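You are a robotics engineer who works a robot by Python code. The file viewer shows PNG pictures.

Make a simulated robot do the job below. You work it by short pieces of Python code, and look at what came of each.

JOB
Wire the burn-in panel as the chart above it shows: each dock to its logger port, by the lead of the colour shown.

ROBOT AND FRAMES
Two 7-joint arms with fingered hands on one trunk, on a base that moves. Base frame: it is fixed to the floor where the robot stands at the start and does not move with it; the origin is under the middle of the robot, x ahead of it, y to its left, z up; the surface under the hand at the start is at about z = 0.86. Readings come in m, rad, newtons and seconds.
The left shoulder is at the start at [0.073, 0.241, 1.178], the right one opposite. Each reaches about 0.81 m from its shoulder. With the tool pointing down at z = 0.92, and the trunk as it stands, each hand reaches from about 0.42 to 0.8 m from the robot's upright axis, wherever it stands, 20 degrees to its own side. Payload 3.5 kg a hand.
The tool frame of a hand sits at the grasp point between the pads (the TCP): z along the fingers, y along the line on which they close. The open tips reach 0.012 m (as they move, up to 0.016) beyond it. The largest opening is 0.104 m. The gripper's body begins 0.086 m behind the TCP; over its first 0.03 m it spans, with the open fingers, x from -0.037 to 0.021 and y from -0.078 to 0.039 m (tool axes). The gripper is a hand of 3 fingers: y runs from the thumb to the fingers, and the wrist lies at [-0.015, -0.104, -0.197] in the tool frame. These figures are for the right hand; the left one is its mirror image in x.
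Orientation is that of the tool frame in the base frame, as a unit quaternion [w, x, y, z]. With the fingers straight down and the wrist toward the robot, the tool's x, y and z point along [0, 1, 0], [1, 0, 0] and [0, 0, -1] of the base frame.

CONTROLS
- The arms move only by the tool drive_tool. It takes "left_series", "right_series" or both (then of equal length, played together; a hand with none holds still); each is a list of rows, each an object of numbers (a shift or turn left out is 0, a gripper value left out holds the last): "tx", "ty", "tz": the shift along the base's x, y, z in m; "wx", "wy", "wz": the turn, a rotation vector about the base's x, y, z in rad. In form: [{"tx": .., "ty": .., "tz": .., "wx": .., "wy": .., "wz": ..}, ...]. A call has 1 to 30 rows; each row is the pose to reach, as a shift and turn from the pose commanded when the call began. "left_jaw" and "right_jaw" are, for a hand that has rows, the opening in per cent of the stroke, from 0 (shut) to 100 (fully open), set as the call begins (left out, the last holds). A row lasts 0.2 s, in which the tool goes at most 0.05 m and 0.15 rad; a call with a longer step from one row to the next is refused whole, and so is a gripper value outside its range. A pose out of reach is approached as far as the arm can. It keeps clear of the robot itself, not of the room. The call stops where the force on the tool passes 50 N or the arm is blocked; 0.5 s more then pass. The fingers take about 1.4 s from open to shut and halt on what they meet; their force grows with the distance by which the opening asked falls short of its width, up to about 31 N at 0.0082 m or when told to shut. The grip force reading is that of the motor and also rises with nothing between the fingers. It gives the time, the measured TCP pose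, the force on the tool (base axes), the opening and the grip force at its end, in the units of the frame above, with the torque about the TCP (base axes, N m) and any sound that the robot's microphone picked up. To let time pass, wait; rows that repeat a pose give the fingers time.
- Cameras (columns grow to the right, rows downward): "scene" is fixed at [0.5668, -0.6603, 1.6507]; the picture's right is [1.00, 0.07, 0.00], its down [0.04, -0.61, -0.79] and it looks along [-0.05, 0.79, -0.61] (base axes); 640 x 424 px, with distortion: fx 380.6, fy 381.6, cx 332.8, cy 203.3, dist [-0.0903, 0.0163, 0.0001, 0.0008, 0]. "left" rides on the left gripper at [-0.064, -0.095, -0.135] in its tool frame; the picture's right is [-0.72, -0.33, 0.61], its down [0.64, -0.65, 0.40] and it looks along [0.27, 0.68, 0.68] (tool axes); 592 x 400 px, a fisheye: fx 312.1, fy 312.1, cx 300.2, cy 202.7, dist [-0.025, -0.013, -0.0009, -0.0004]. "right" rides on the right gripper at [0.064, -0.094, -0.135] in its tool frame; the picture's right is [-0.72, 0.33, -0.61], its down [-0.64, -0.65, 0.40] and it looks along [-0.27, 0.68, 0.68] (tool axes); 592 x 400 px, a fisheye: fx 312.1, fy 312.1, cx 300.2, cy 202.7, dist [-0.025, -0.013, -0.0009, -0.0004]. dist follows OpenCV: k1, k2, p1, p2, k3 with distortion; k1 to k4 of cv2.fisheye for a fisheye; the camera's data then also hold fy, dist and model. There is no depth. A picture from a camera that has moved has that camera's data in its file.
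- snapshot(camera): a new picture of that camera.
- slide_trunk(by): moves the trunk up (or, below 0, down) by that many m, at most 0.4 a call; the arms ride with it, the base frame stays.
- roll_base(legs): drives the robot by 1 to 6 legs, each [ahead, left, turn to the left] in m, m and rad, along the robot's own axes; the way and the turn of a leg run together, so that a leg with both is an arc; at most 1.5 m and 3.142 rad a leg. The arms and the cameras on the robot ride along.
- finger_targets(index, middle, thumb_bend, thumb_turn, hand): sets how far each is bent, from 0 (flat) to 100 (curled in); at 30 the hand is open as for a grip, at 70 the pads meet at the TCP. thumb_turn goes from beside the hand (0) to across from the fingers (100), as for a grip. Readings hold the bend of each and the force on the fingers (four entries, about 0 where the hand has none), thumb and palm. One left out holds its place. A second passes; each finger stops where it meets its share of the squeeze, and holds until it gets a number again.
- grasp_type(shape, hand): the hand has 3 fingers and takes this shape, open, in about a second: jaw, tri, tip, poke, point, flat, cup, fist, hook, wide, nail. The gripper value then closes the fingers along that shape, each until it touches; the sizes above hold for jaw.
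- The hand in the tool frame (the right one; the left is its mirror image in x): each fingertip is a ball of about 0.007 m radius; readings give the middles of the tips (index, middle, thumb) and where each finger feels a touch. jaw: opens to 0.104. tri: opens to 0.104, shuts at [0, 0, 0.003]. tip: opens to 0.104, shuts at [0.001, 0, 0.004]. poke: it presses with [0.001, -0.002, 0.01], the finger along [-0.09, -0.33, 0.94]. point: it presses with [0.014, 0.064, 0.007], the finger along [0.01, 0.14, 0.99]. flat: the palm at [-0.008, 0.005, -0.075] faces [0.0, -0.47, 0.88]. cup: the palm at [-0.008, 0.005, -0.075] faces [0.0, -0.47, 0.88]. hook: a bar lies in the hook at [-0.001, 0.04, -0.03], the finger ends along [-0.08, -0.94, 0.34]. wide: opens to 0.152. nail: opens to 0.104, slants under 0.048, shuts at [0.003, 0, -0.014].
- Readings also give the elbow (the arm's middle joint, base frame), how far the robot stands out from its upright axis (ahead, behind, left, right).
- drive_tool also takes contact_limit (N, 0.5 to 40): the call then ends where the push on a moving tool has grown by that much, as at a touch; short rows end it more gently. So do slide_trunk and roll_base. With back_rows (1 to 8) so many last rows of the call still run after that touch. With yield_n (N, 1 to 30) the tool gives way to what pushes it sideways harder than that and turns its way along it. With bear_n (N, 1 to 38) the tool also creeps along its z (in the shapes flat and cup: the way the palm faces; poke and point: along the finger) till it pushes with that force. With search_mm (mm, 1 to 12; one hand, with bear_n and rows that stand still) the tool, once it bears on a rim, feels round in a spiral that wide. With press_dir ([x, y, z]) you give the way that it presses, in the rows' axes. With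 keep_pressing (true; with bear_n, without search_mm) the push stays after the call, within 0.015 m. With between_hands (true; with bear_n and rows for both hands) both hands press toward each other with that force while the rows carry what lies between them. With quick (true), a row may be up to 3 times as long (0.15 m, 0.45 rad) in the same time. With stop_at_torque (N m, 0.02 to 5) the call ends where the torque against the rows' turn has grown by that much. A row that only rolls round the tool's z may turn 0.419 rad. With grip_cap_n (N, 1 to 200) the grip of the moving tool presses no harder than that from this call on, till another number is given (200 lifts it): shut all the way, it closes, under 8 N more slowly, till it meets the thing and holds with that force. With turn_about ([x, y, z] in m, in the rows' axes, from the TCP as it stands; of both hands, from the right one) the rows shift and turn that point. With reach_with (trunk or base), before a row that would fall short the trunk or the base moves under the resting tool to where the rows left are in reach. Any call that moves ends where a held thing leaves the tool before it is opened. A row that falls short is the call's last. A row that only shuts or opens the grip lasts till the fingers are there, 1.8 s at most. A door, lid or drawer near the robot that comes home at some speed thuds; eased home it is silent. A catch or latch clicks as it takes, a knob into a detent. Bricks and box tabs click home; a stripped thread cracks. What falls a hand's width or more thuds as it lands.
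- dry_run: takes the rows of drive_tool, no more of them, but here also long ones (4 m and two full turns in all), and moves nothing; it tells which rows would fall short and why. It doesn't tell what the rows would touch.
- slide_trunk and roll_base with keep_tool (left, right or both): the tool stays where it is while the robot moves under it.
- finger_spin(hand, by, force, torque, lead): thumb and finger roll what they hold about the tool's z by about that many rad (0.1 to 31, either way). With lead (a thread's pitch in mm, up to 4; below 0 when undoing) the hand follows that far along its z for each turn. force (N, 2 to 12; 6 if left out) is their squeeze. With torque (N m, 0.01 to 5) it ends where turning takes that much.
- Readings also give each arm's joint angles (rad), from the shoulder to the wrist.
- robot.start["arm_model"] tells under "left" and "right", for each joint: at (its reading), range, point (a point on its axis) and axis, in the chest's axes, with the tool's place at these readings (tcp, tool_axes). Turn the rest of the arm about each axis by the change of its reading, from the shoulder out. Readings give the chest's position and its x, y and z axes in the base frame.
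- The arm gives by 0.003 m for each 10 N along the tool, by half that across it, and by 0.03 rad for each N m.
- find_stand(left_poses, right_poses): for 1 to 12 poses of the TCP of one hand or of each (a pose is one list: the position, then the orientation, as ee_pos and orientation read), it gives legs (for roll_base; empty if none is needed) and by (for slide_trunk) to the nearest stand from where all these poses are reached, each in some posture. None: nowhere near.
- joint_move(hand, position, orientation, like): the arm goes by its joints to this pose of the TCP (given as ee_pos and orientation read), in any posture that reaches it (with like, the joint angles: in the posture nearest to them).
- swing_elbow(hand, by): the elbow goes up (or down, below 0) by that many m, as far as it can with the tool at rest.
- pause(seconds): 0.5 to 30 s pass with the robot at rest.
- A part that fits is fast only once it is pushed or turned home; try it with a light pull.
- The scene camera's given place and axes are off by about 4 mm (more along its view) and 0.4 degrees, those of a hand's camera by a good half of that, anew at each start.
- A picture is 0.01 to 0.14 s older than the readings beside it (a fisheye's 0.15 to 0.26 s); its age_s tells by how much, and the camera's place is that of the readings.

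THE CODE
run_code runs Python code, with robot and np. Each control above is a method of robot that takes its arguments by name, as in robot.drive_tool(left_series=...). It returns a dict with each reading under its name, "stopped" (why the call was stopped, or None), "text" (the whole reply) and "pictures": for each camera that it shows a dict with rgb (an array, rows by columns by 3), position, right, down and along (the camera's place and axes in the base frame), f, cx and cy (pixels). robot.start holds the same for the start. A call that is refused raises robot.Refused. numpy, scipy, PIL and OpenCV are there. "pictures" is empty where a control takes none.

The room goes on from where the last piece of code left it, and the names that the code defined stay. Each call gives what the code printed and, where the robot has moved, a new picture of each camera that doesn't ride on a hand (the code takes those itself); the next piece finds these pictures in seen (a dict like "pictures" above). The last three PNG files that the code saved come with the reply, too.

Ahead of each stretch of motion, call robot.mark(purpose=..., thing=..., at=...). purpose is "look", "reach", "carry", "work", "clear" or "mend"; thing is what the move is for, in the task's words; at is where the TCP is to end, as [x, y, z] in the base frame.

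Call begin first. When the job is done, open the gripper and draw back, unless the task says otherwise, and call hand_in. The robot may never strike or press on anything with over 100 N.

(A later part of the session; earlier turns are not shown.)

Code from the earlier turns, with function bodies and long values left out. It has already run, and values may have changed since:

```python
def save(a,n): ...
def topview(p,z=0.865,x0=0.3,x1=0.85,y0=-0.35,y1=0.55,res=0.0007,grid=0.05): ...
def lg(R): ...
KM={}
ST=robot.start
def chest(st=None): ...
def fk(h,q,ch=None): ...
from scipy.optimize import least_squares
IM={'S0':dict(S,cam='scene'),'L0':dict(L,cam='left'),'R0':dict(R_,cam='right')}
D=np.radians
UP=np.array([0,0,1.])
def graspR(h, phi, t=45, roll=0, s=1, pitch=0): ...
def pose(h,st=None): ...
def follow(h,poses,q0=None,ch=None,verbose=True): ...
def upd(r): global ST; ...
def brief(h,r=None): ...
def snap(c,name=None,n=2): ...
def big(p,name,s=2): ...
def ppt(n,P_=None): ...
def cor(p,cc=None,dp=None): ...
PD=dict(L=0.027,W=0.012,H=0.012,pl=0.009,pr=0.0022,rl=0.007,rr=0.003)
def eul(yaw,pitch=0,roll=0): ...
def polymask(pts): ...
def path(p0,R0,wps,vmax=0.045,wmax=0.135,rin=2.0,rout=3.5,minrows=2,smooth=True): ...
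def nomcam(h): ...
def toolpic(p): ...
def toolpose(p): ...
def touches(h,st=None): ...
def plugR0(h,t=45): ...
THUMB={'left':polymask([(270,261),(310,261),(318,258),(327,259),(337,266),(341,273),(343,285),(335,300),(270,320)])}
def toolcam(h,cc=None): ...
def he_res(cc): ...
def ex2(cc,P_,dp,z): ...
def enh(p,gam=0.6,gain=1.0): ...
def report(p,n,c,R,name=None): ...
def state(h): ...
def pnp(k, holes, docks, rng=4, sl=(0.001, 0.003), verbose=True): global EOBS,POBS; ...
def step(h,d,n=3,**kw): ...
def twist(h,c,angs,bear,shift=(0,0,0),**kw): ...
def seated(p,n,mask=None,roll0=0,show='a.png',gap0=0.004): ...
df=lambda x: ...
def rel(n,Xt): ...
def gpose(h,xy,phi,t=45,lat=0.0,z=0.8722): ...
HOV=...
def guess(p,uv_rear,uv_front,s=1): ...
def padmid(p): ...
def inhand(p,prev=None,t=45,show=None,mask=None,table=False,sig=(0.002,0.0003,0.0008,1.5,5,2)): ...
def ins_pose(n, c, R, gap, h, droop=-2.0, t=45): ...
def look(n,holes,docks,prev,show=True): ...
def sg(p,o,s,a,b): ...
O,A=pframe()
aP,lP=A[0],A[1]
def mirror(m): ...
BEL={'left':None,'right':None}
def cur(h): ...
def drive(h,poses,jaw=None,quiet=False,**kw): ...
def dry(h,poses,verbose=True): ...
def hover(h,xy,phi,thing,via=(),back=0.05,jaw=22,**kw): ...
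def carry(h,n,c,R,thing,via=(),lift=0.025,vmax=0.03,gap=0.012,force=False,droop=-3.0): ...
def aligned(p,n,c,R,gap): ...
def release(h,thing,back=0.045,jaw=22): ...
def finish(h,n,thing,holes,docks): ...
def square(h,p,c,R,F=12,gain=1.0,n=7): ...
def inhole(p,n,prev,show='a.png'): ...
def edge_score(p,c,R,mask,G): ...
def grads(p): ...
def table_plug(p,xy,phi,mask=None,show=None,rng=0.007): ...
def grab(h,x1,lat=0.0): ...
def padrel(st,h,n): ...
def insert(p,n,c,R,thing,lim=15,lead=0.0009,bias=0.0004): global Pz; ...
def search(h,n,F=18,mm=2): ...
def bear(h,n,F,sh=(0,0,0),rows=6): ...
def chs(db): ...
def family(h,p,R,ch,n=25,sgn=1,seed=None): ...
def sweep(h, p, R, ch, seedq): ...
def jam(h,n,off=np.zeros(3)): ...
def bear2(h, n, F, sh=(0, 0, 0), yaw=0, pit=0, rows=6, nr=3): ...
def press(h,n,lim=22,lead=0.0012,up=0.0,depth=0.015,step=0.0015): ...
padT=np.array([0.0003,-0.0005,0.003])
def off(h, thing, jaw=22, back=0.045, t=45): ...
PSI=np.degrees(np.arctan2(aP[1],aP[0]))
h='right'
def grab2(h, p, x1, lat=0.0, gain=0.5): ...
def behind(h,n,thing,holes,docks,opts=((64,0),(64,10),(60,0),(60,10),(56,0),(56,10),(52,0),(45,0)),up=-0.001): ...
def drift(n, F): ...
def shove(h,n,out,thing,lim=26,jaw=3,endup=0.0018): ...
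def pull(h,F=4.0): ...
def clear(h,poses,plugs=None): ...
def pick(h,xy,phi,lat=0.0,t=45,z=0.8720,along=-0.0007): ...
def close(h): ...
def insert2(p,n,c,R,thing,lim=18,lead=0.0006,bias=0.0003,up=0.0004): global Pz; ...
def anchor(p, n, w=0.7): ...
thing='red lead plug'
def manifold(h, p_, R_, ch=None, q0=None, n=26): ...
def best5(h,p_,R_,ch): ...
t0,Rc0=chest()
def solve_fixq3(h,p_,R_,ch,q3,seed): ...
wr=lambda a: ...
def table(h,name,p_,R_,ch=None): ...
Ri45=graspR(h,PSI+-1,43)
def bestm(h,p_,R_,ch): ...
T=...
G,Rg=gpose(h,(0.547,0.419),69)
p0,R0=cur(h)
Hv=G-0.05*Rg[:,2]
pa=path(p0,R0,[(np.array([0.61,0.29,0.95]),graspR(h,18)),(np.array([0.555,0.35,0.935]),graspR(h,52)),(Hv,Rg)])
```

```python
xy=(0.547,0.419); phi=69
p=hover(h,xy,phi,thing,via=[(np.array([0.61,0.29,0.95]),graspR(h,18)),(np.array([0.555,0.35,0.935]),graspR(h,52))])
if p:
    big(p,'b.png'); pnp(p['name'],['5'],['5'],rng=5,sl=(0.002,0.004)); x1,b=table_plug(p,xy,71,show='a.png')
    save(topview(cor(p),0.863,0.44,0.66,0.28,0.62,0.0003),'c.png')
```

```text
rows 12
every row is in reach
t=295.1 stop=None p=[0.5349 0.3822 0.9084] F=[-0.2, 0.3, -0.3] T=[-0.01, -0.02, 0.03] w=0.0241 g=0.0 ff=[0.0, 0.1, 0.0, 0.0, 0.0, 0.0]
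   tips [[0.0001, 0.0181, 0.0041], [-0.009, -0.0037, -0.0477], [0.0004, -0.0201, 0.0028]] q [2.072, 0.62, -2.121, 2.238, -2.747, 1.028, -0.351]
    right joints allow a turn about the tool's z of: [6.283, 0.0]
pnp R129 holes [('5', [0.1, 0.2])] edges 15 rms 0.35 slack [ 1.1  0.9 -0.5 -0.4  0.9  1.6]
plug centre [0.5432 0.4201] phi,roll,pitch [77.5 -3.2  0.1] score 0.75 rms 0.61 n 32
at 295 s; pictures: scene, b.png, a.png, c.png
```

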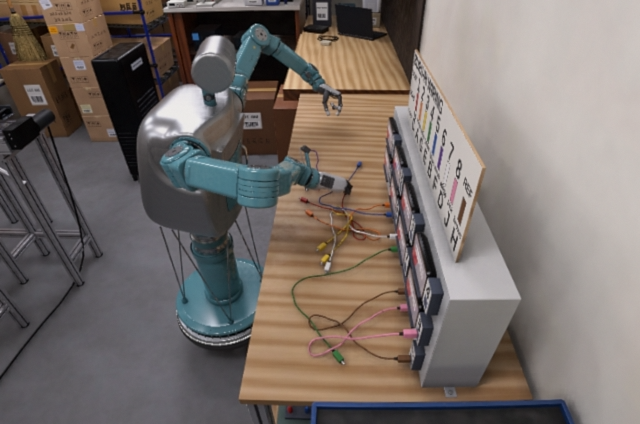

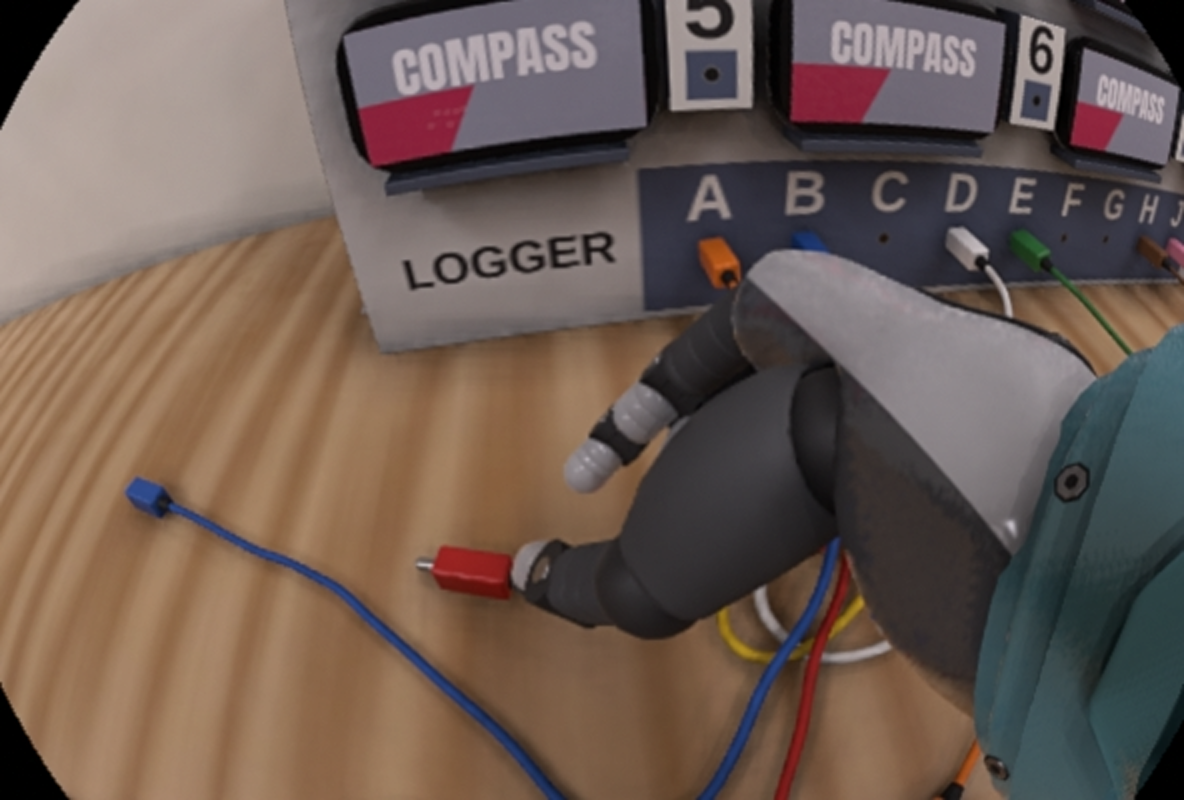

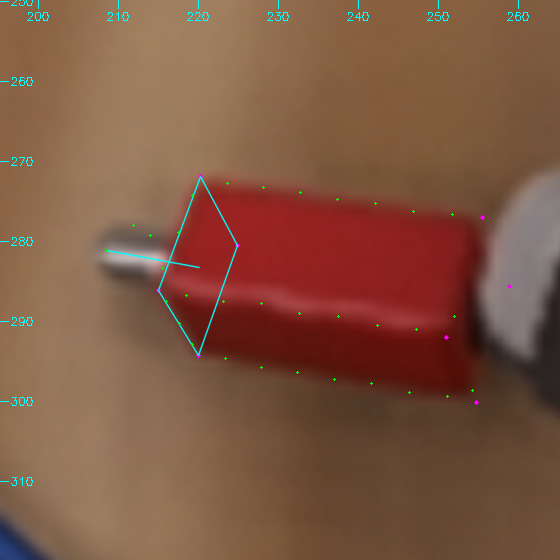

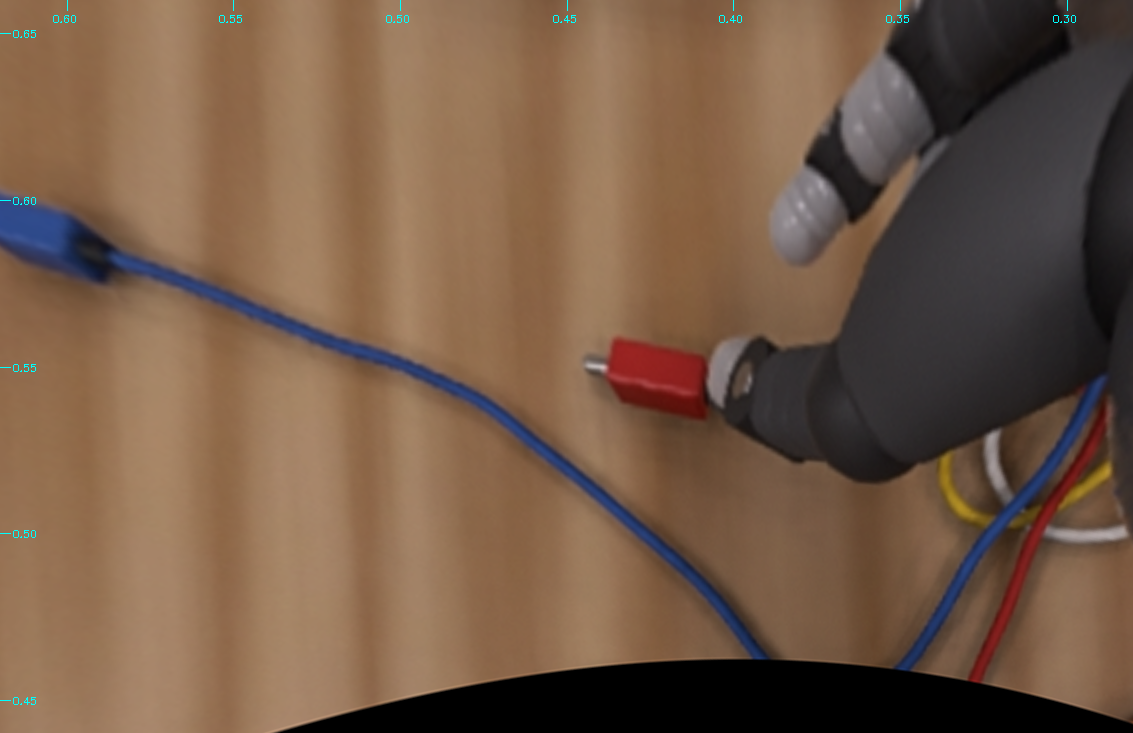

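```python
x1[2]-=D(3.5)
G,Rg=gpose(h,x1[:2],np.degrees(x1[2])); r=dry(h,path(*cur(h),[(G,Rg)],vmax=0.006,rin=0,rout=0))
if 'every row' in r['text']:
    g=grab2(h,p,x1)
    if g: c,R,xh=g
    big(IM[list(IM)[-1]],'b.png')
```

```text
every row is in reach
offset mm [-0.3 -2.1]
t=298.0 stop=None p=[0.5439 0.4169 0.8717] F=[0.5, -0.5, -0.3] T=[0.04, 0.0, 0.0] w=0.0242 g=0.1 ff=[0.1, 0.1, 0.0, 0.0, 0.5, 0.0]
   tips [[0.0001, 0.0181, 0.0041], [-0.009, -0.0037, -0.0477], [0.0004, -0.0201, 0.0028]] q [1.937, 0.517, -2.121, 2.08, -2.847, 0.93, -0.36]
    right_touch: [-, -, [-0.0045, -0.0218, 0.0111]] | right joints allow a turn about the tool's z of: [6.283, 0.0]
dz -0.0003 dxy [ 0.0004 -0.0013]
t=299.1 stop=None p=[0.5438 0.4171 0.8718] F=[-0.6, 0.6, 0.6] T=[0.0, 0.04, -0.02] w=0.0065 g=14.7 ff=[20.5, 0.0, 0.0, 0.1, 22.6, 0.2]
   tips [[0.005, 0.0094, 0.0038], [-0.0088, -0.0038, -0.0495], [0.0006, -0.0125, 0.0026]] q [1.939, 0.517, -2.121, 2.082, -2.845, 0.93, -0.36]
    left_mean force: [0.08, 0.11, -0.14] | right_mean force: [-0.53, -0.15, 1.44] | right_touch: [[0.0043, 0.0046, 0.0044], -, [0.0008, -0.0083, 0.0034]] | right joints allow a turn about the tool's z of: [6.283, 0.0]
in hand: mm [13.34 -0.65 -3.03] deg [10.4  0.8 -2.2] sd [0.16 0.3  0.4 ] [0.8 0.7 1.3] rms 1.18 n 24 tip(a,l,up) [26.9  5.  -3.9]
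at 300 s; pictures: scene, c.png, b.png
```

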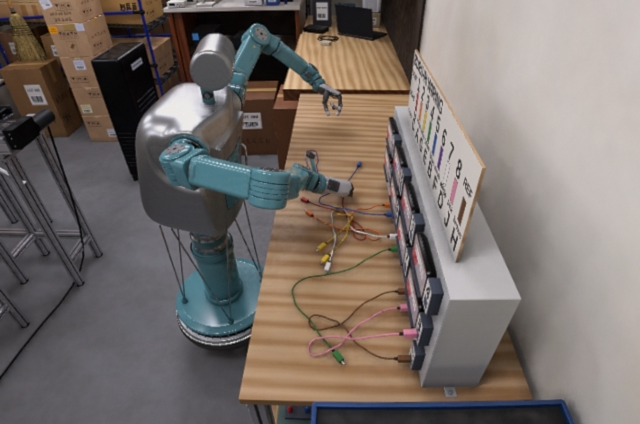

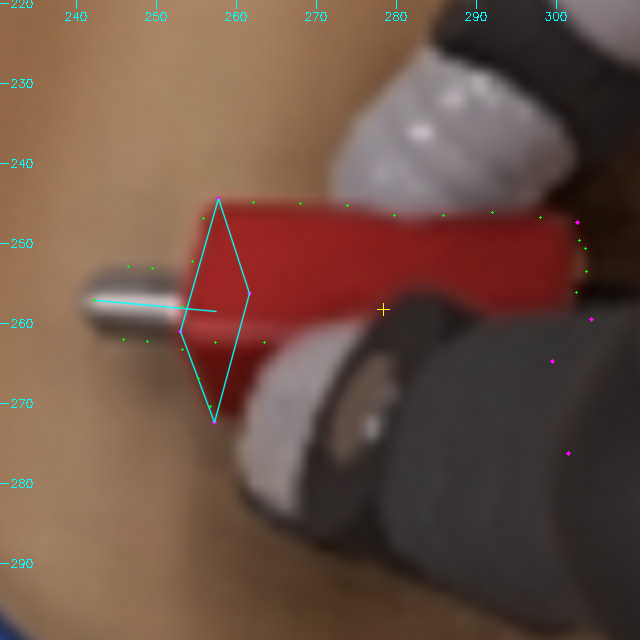

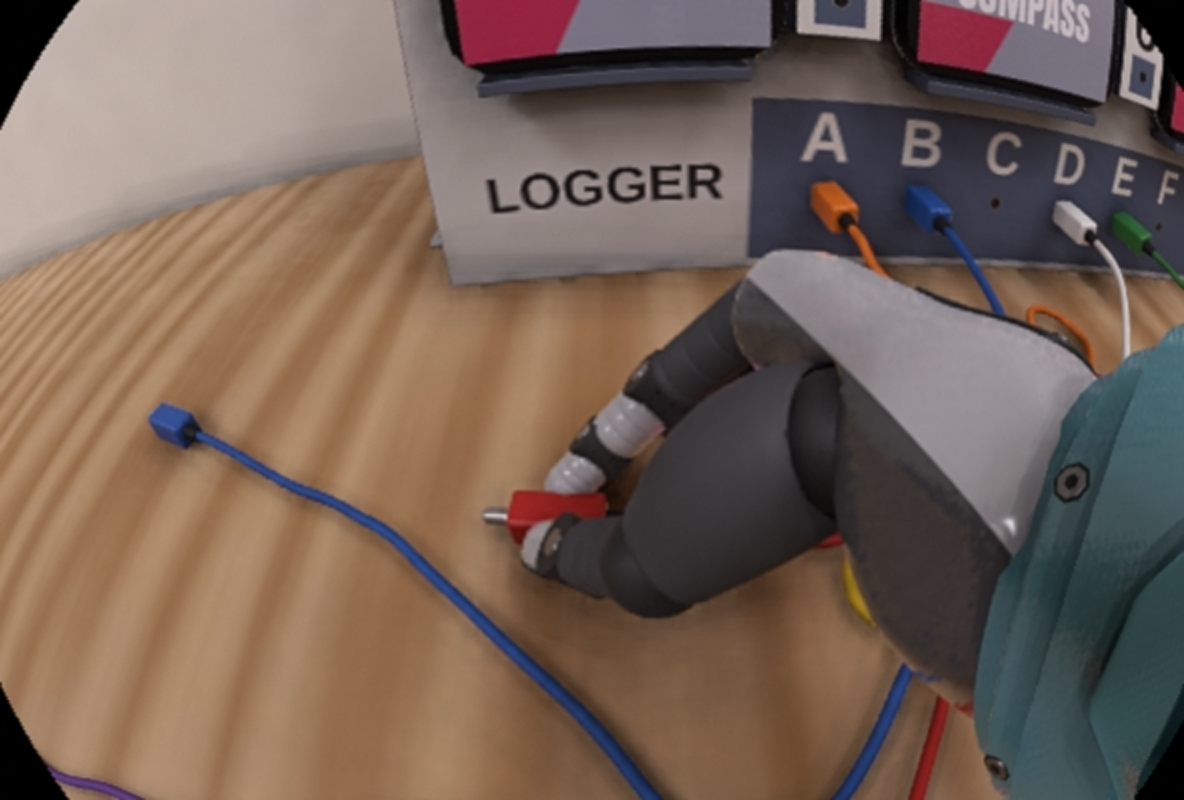

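```python
p0,R0=pose(h); cw=p0+R0@c; Rw=R0@R; ph=np.degrees(np.arctan2(Rw[1,0],Rw[0,0])); ctr=cw-Rw[:,0]*PD['L']/2; print(ph,ctr)
BEL[h]=None; p0,R0=cur(h)
G,Rg=gpose(h,ctr[:2],ph-0.5); G=G-0.0007*Rw[:,0]; G[2]=p0[2]+0.0003
robot.mark(purpose='mend',thing=thing,at=G.tolist())
drive(h,[(p0,R0)]+path(p0,R0,[(G,Rg)],wmax=0.08,rin=0,rout=0)+[(G,Rg)],jaw=18)
close(h); BEL[h]=None; p=snap(h); c,R,xh,b=inhand(p,table=True,show='c.png')
```

```text
84.33168546499381 [0.5441 0.4217 0.8682]
t=302.1 stop=None p=[0.5453 0.4184 0.8717] F=[-0.4, 0.2, -0.3] T=[-0.01, 0.02, -0.01] w=0.02 g=0.1 ff=[0.1, 0.0, 0.1, 0.0, 0.0, 0.0]
   tips [[0.0002, 0.016, 0.0043], [-0.0083, -0.0039, -0.0524], [0.0006, -0.0172, 0.0031]] q [1.951, 0.581, -2.114, 2.035, -2.838, 0.698, -0.517]
    right joints allow a turn about the tool's z of: [6.283, 0.0]
t=303.8 stop=None p=[0.5453 0.4186 0.8712] F=[0.1, -1.1, -0.2] T=[0.0, -0.02, 0.0] w=0.0107 g=13.8 ff=[12.4, 0.0, 0.0, 0.0, 12.6, 0.1]
   tips [[0.0021, 0.0091, 0.0039], [-0.0092, -0.0033, -0.0555], [0.0001, -0.0134, 0.0019]] q [1.95, 0.581, -2.114, 2.035, -2.838, 0.698, -0.515]
    left_mean force: [0.14, 0.09, -0.1] | right_mean force: [-0.13, 0.03, 0.37] | right_touch: [[0.0021, 0.0045, 0.004], -, [0.001, -0.0076, 0.002]] | right joints allow a turn about the tool's z of: [6.283, 0.0]
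in hand: mm [13.62 -0.48 -2.41] deg [ 2.8  0.5 -1.8] sd [0.2  0.29 0.41] [0.7 0.7 1.2] rms 0.90 n 23 tip(a,l,up) [26.1  2.5 -3.7]
at 304 s; pictures: scene, c.png
```

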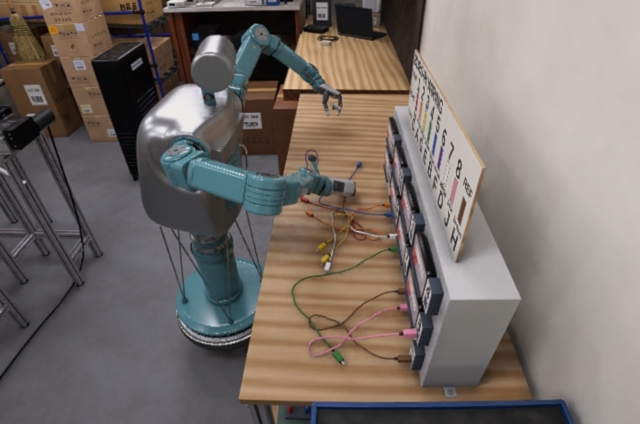

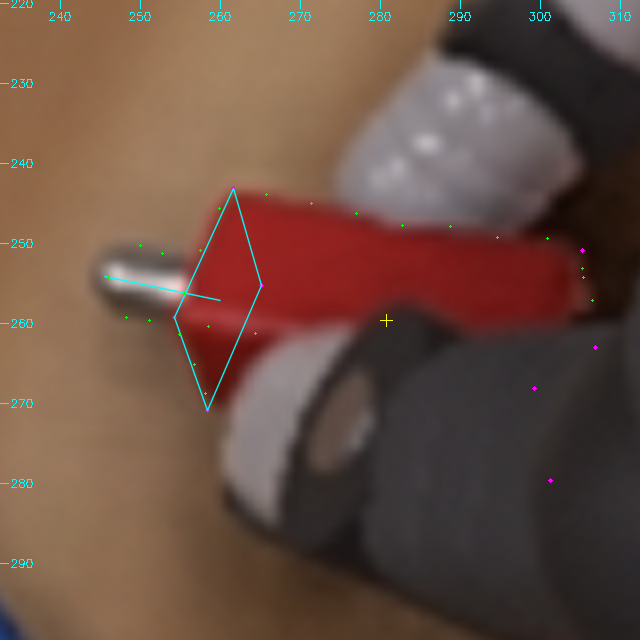

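```python
p0,R0=cur(h)
via=[(p0+[0,0,0.022],R0),(np.array([0.56,0.35,0.94]),graspR(h,58)),(np.array([0.60,0.255,0.945]),graspR(h,20)),(np.array([0.63,0.212,0.928]),graspR(h,3))]
p=carry(h,'C',c,R,thing,via=via,lift=0,vmax=0.022)
if p:
    big(p,'a.png')
    pnp(p['name'],['C','6'],['5','6'],rng=5,sl=(0.002,0.005)); anchor(p,'C',0.55)
    c,R,xi,_=inhand(p,xh,show='c.png'); report(p,'C',c,R,'b.png')
    for n in ('D','E'): seated(p,n,THUMB[h],-14 if n=='E' else 0,gap0=0.001,show=None)
```

```text
rows 19
every row is in reach
t=308.0 stop=None p=[0.6676 0.2084 0.9046] F=[0.2, 0.7, 0.1] T=[0.02, -0.02, -0.02] w=0.0112 g=13.6 ff=[11.3, 0.0, 0.0, 0.1, 11.8, 0.0]
   tips [[0.002, 0.0098, 0.0042], [-0.0092, -0.0019, -0.058], [0.0012, -0.0122, 0.002]] q [1.929, 0.428, -1.969, 1.595, -2.285, 1.641, -0.063]
    right_touch: [[0.0018, 0.0057, 0.0037], -, [0.0011, -0.0065, 0.002]] | right joints allow a turn about the tool's z of: [3.84, -1.047]
pnp R132 holes [('C', [0.1, 0.0]), ('6', [-0.2, 0.7])] edges 25 rms 0.76 slack [ 0.5  0.2  1.9 -3.2 -0.2 -1.3]
anchor [-0.1 -0. ] [ 0.03 -0.  ]
in hand: mm [14.12 -0.46 -3.31] deg [ 1.2 -2.   0.2] sd [0.17 0.25 0.35] [0.9 1.2 1.5] rms 0.78 n 23 tip(a,l,up) [26.9  0.9 -3.5]
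tip - socket (a,l,up) mm [-12.98  -1.02  -0.76] yaw,elev deg [-1.6 -0.5] | vision tool - reading mm [-1.1  1.  -0.6]
seated D gap,l,up mm [ 0.07  0.1  -0.11] deg [ 4.9 -5.1 -4.8] sd [0.17 0.27 0.28] [1.1 1.1 1.1] rms 0.82
seated E gap,l,up mm [ 2.74 -0.21 -0.  ] deg [  8.3  -4.6 -17.5] sd [0.13 0.33 0.27] [1.  0.8 1.3] rms 0.86
at 308 s; pictures: scene, a.png, c.png, b.png
```

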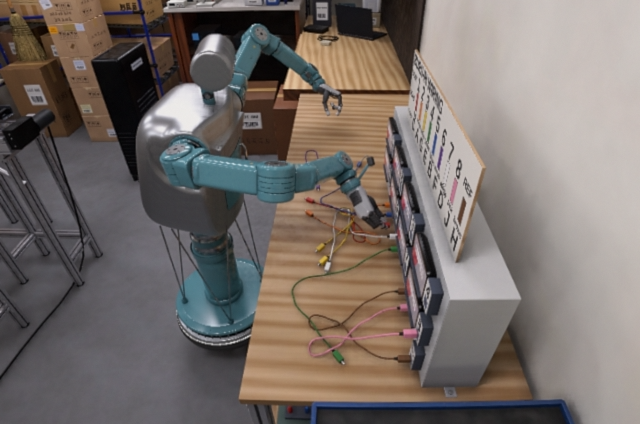

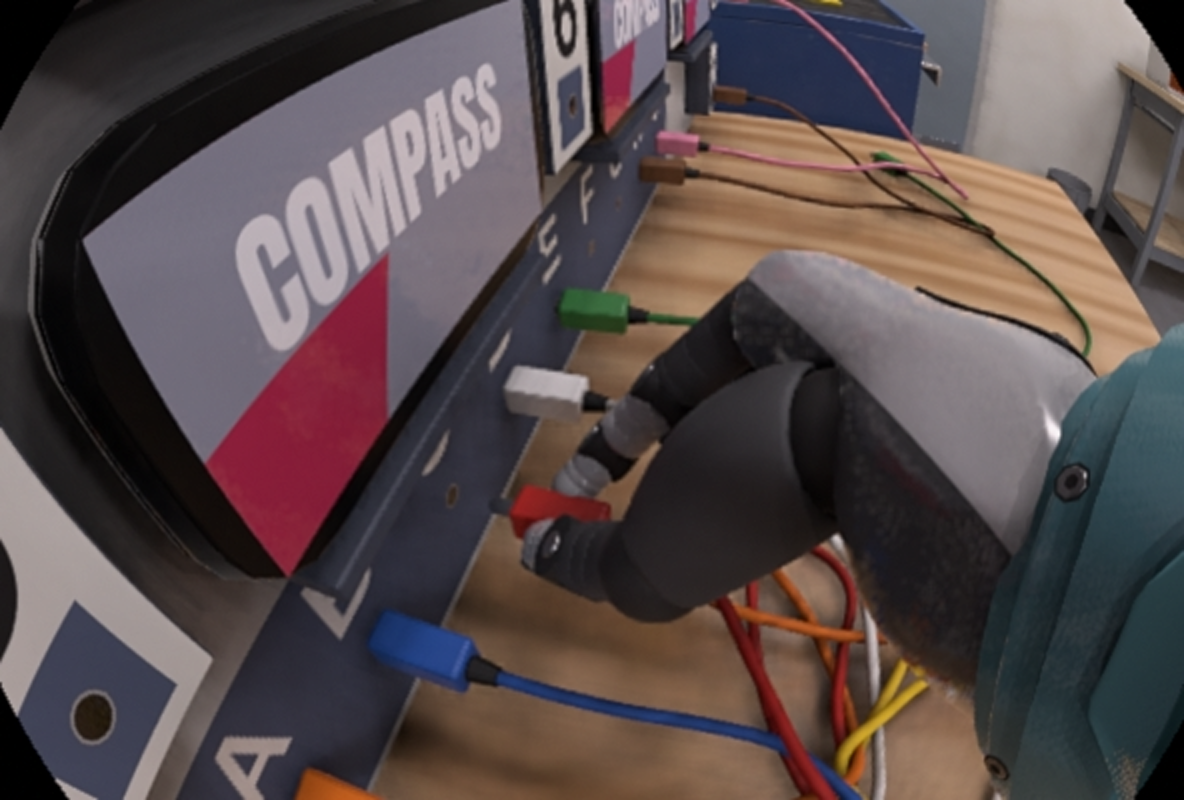

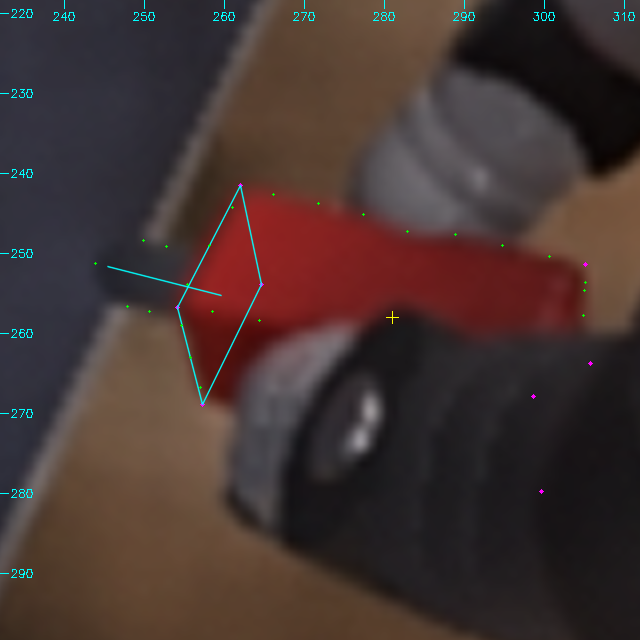

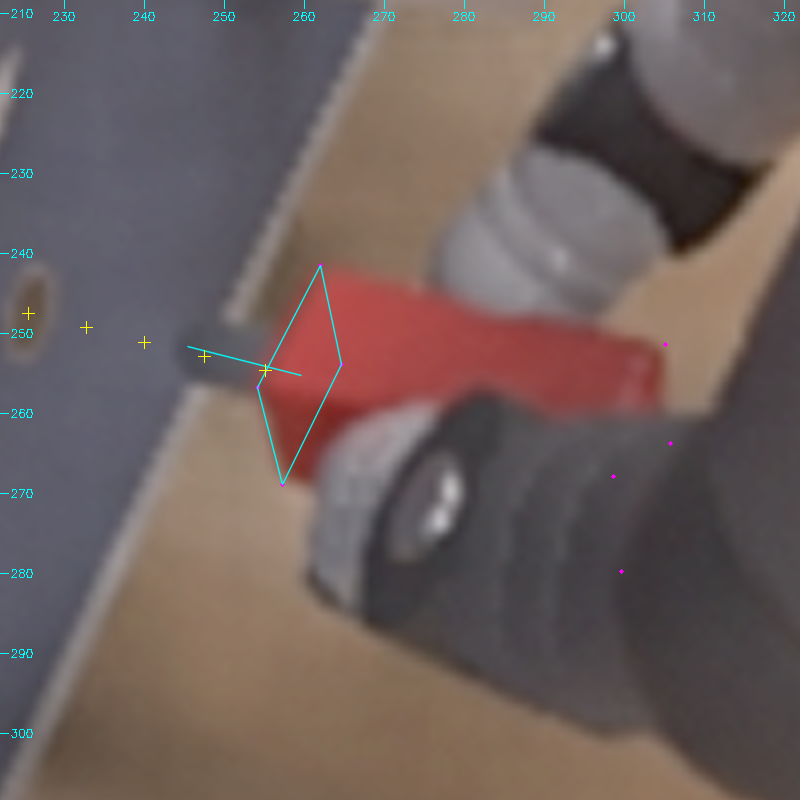

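```python
ok,d=insert2(p,'C',c,R,thing,lim=18)
if not ok:
    p=snap(h); pnp(p['name'],['6'],['5','6'],rng=4,sl=(0.002,0.005)); xx=xi.copy(); xx[0]-=0.002; out=inhole(p,'C',xx)
```

```text
t=311.8 stop=stopped in row 16 (right hand): the force on the tool changed by as much as was asked; the commanded pose now lies on the row's line, as far along as the tool got p=[0.6907 0.2114 0.9044] F=[-6.1, -1.9, 2.0] T=[0.0, 0.0, -0.05] w=0.009 g=31.0 ff=[30.4, 0.0, 0.1, 0.0, 28.6, 0.0]
   tips [[0.0012, 0.0102, 0.0028], [-0.0086, -0.0025, -0.0589], [-0.0008, -0.0107, 0.0016]] q [1.915, 0.372, -1.979, 1.468, -2.3, 1.593, -0.141]
    right_touch: [[0.0007, 0.0074, 0.0028], -, [-0.0006, -0.006, 0.002]] | right joints allow a turn about the tool's z of: [4.363, -1.047] | heard: snap | stopped in row 16 (right hand): the force on the tool changed by as much as was asked; the commanded pose now lies on the row's line, as far along as the tool got
depth,l,up mm [10.3  0.9 -0.7] pad [-13.9  -0.4   2.7] [-6.2 -1.5  2. ] SNAP
F [-6.2 -1.5  2. ] M at mouth [ 0.006  0.004 -0.027]
at 312 s; pictures: scene
```

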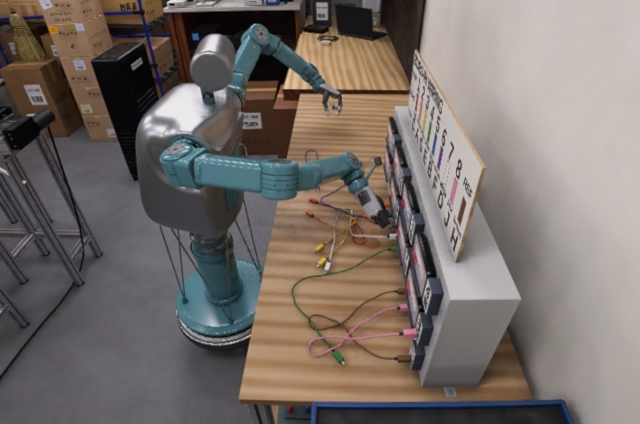

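```python
p=finish(h,'C',thing,['6','5'],['5','6'])
if p:
    for n in ('B','D'): seated(p,n,HOV[h],0,gap0=0.001,show=None)
    xE,b=seated(p,'E',HOV[h],-14,gap0=0.002,show='a.png')
s=snap('scene',n=4); save(topview(cor(s),0.867,0.30,0.76,-0.05,0.7,0.0006),'c.png')
```

```text
pull: cmd 5.1 mm, moved 0.3 mm, force along 3.7 N [ 3.7 -2.3 -1.8] None []
t=314.3 stop=None p=[0.6582 0.2118 0.9375] F=[-0.5, -0.5, 0.0] T=[-0.03, -0.02, -0.02] w=0.0219 g=0.2 ff=[0.1, 0.0, 0.1, 0.0, 0.0, 0.0]
   tips [[-0.0007, 0.0186, 0.0044], [-0.0091, -0.0038, -0.047], [-0.0001, -0.0203, 0.0034]] q [1.993, 0.454, -1.95, 1.674, -2.269, 1.693, -0.096]
    right joints allow a turn about the tool's z of: [3.84, -1.047]
pnp R133 holes [('6', [-0.6, 0.6]), ('5', [-0.1, -0.6])] edges 35 rms 0.68 slack [ 0.3 -0.2  1.9 -1.8 -4.7  0.8]
seated C gap,l,up mm [ 0.66  0.28 -0.13] deg [-0.6 -0.4 -0. ] sd [0.27 0.21 0.35] [1.1 1.8 1. ] rms 0.37
seated B gap,l,up mm [ 0.48  0.31 -0.4 ] deg [ 0.3 -3.6  0.8] sd [0.23 0.13 0.36] [0.5 1.2 0.7] rms 0.74
seated D gap,l,up mm [ 0.33  0.09 -0.15] deg [ 0.  -0.1 -4.9] sd [0.27 0.27 0.31] [1.6 1.8 1.2] rms 0.44
seated E gap,l,up mm [ 2.41 -0.13 -0.12] deg [  8.1  -4.5 -16.6] sd [0.21 0.32 0.29] [1.3 1.2 1.3] rms 0.90
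at 314 s; pictures: scene, b.png, a.png, c.png
```

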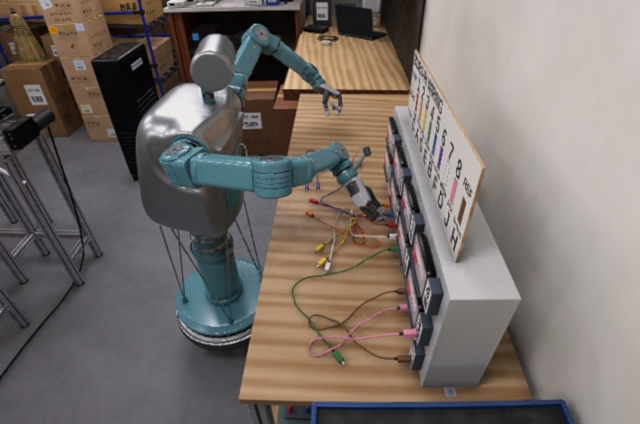

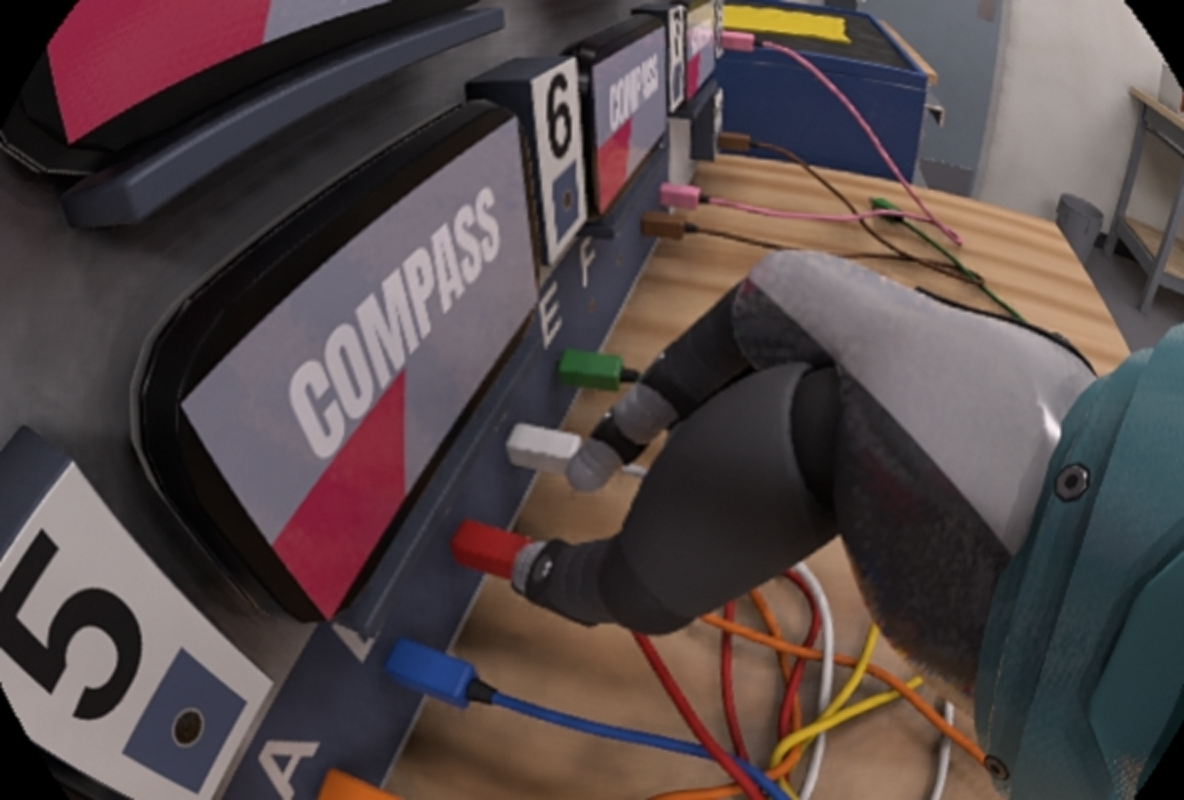

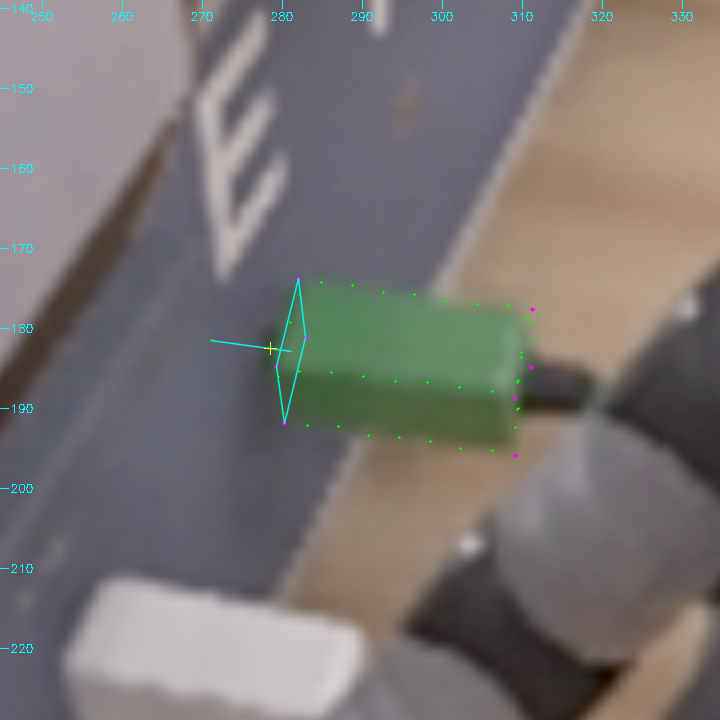

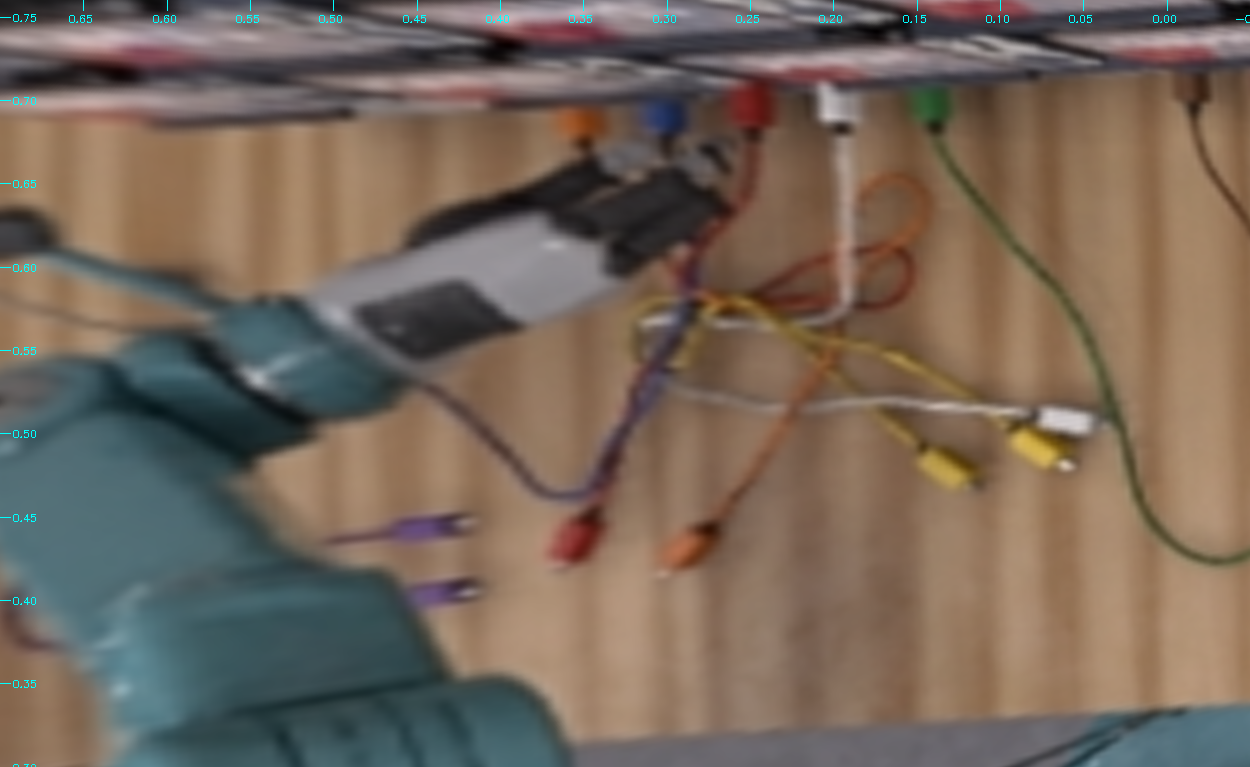

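```python
thing='green lead plug'
tp,tR=toolpose(cor(p)); p0,R0=cur(h); e=tp-p0; print(e)
for t in (62,56,50):
    Rn=graspR(h,PSI,t); tgt=ppt('E')+np.array([-0.041,-0.003,-0.001])@A-Rn@padT-e
    pa=path(p0,R0,[(tgt+[-0.008,0.03,0.028],graspR(h,PSI,t-8)),(tgt+[-0.004,0.002,0.016],Rn),(tgt,Rn)],vmax=0.022)
    r=dry(h,pa+[(tgt+0.022*aP,Rn)])
    if 'every row' in r['text']: break
print(t,len(pa),clear(h,pa,['D','C']))
robot.mark(purpose='mend',thing=thing,at=(tgt+0.01*aP).tolist()); drive(h,pa,jaw=20)
p=snap(h,n=3); pnp(p['name'],['F','G','6','7'],['6','7'],rng=5,sl=(0.002,0.005))
x,b=seated(p,'E',HOV[h],-15,gap0=0.002,show='a.png'); big(p,'b.png')
tp,tR=toolpose(cor(p)); pv=A@(tp+tR@padT-ppt('E')); Rp=eul(*x[3:6]); rel_=np.r_[0,x[1],x[2]]-Rp[:,0]*(x[0]+0.033)
print('pad by vision',np.round(pv*1e3,1),'relief',np.round(rel_*1e3,1)); out=(p,x,pv,rel_)
```

```text
[-0.0013  0.0014 -0.0004]
every row is in reach
62 9 (0.0139, 3, 12, 'D')
t=316.3 stop=None p=[0.6678 0.1059 0.903 ] F=[-0.4, 0.3, -0.2] T=[0.01, 0.01, 0.03] w=0.0202 g=0.0 ff=[0.0, 0.0, 0.0, 0.1, 0.0, 0.0]
   tips [[-0.0005, 0.0179, 0.0041], [-0.0089, -0.0019, -0.0472], [-0.0002, -0.0185, 0.0032]] q [1.883, 0.75, -2.112, 1.82, -2.794, 1.515, 0.187]
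    right joints allow a turn about the tool's z of: [5.411, -0.349]
pnp R135 holes [('F', [0.1, -0.1]), ('G', [-0.1, -0.1]), ('6', [-0.1, 0.4]), ('7', [-0.1, 0.5])] edges 37 rms 0.53 slack [ 0.6 -1.6 -0.1  1.4 -3.5  1.3]
seated E gap,l,up mm [ 2.94 -0.   -0.15] deg [  4.2  -2.  -13.3] sd [0.39 0.24 0.3 ] [0.7 0.7 0.8] rms 0.64
pad by vision [-43.1  -2.5   3.5] relief [-35.8  -2.6  -1.4]
at 316 s; pictures: scene, a.png, b.png
```

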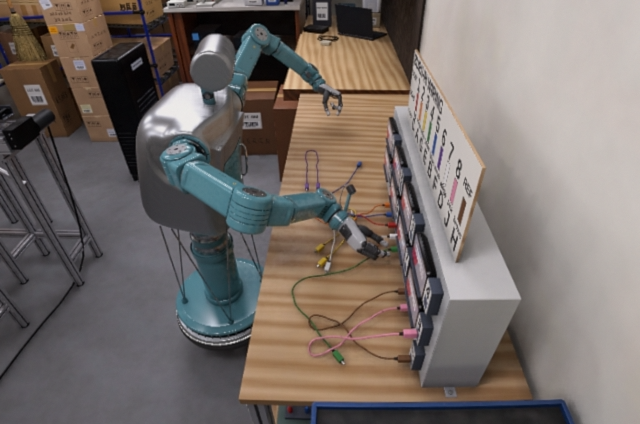

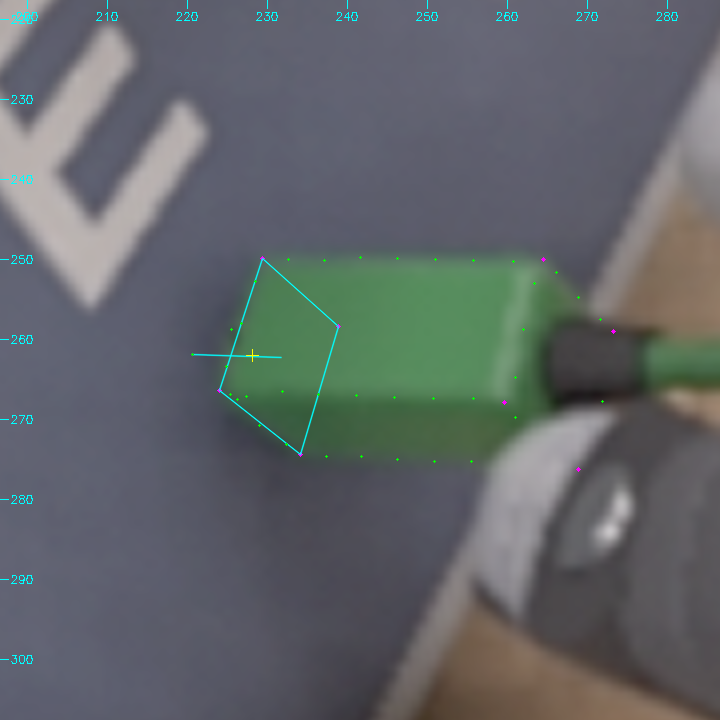

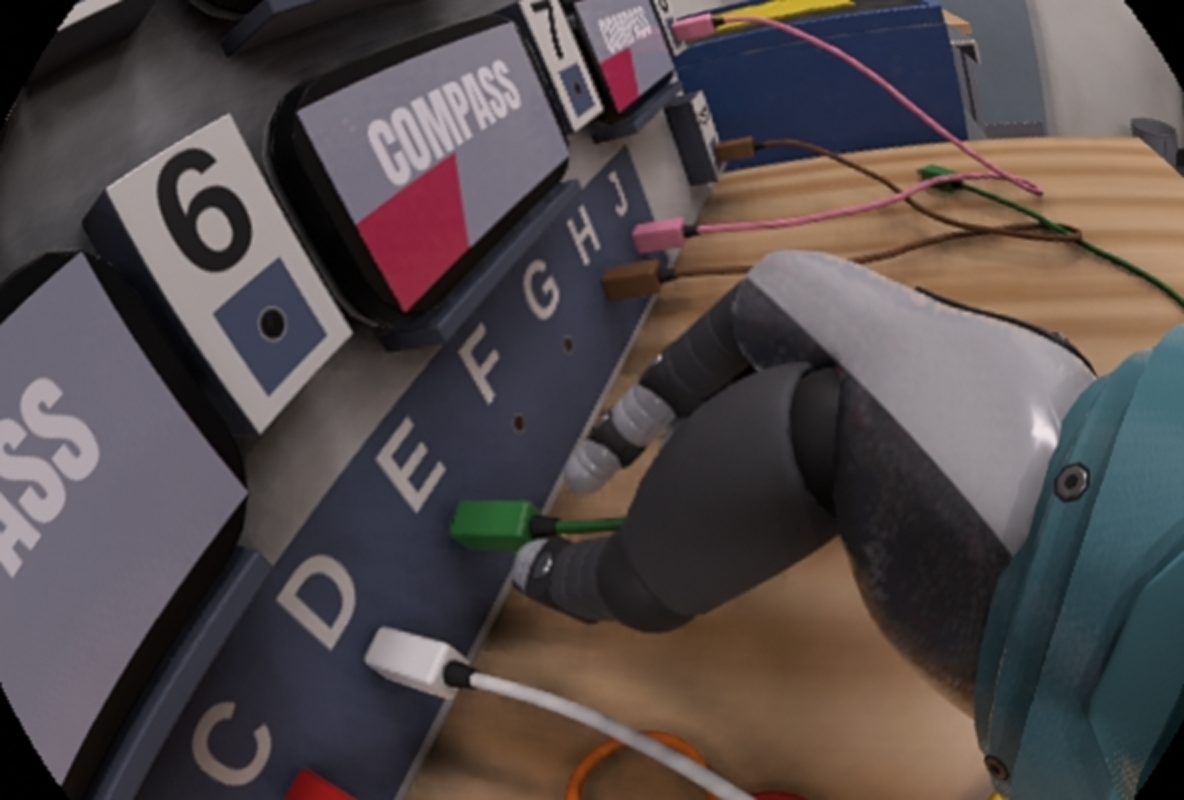

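```python
def padest(h,n,e):
    pc_,Rc_=cur(h); pm_,Rm_=pose(h)
    return A@(0.5*(pc_+Rc_@padT+pm_+Rm_@padT)+e-ppt(n))
pe=padest(h,'E',e); print(pe*1e3)
pv2=0.3*pv+0.7*pe; out=(p,x,pv2,rel_)
ok=shove(h,'E',out,thing,jaw=2,lim=24)
p=snap(h); pnp(p['name'],['F','6','7'],['6','7'],rng=4,sl=(0.002,0.005))
x,b=seated(p,'E',THUMB[h],-13,gap0=0.001,show='a.png')
tp,tR=toolpose(cor(p)); print('pad by vision',np.round(A@(tp+tR@padmid(p)-ppt('E'))*1e3,1))
```

```text
[-42.0316  -2.5911   0.1817]
t=319.5 stop=stopped in row 13 (right hand): the force on the tool changed by as much as was asked; the commanded pose now lies on the row's line, as far along as the tool got p=[0.6768 0.1087 0.904 ] F=[-9.3, -2.1, 2.1] T=[-0.02, -0.02, -0.07] w=0.0021 g=6.5 ff=[12.1, 0.1, 0.0, 0.0, 5.3, 0.1]
   tips [[0.0015, 0.0058, 0.0044], [-0.0096, -0.0015, -0.0593], [-0.001, -0.0103, 0.0032]] q [1.883, 0.714, -2.114, 1.77, -2.763, 1.503, 0.18]
    right_touch: [[0.0021, 0.0041, 0.0068], -, [-0.0004, -0.0045, 0.0043]] | right joints allow a turn about the tool's z of: [5.585, -0.349] | stopped in row 13 (right hand): the force on the tool changed by as much as was asked; the commanded pose now lies on the row's line, as far along as the tool got
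moved [9.2 2.3 1. ] pad [-31.2  -0.6   2.2] [-9.4 -1.5  2.1] no snap
F [-9.4 -1.5  2.1] M at mouth [-0.019  0.019 -0.033]
pnp R136 holes [('F', [0.1, -0.1]), ('6', [-0.2, 0.2]), ('7', [-0.3, 0.4])] edges 36 rms 0.51 slack [ 0.5  0.9 -0.7  0.3 -1.5  0.2]
seated E gap,l,up mm [ 0.75  0.28 -0.28] deg [  0.1  -0.2 -19.7] sd [0.41 0.25 0.31] [0.8 0.9 1. ] rms 0.70
pad by vision [-32.2   0.4   0.7]
at 319 s; pictures: scene, a.png
```

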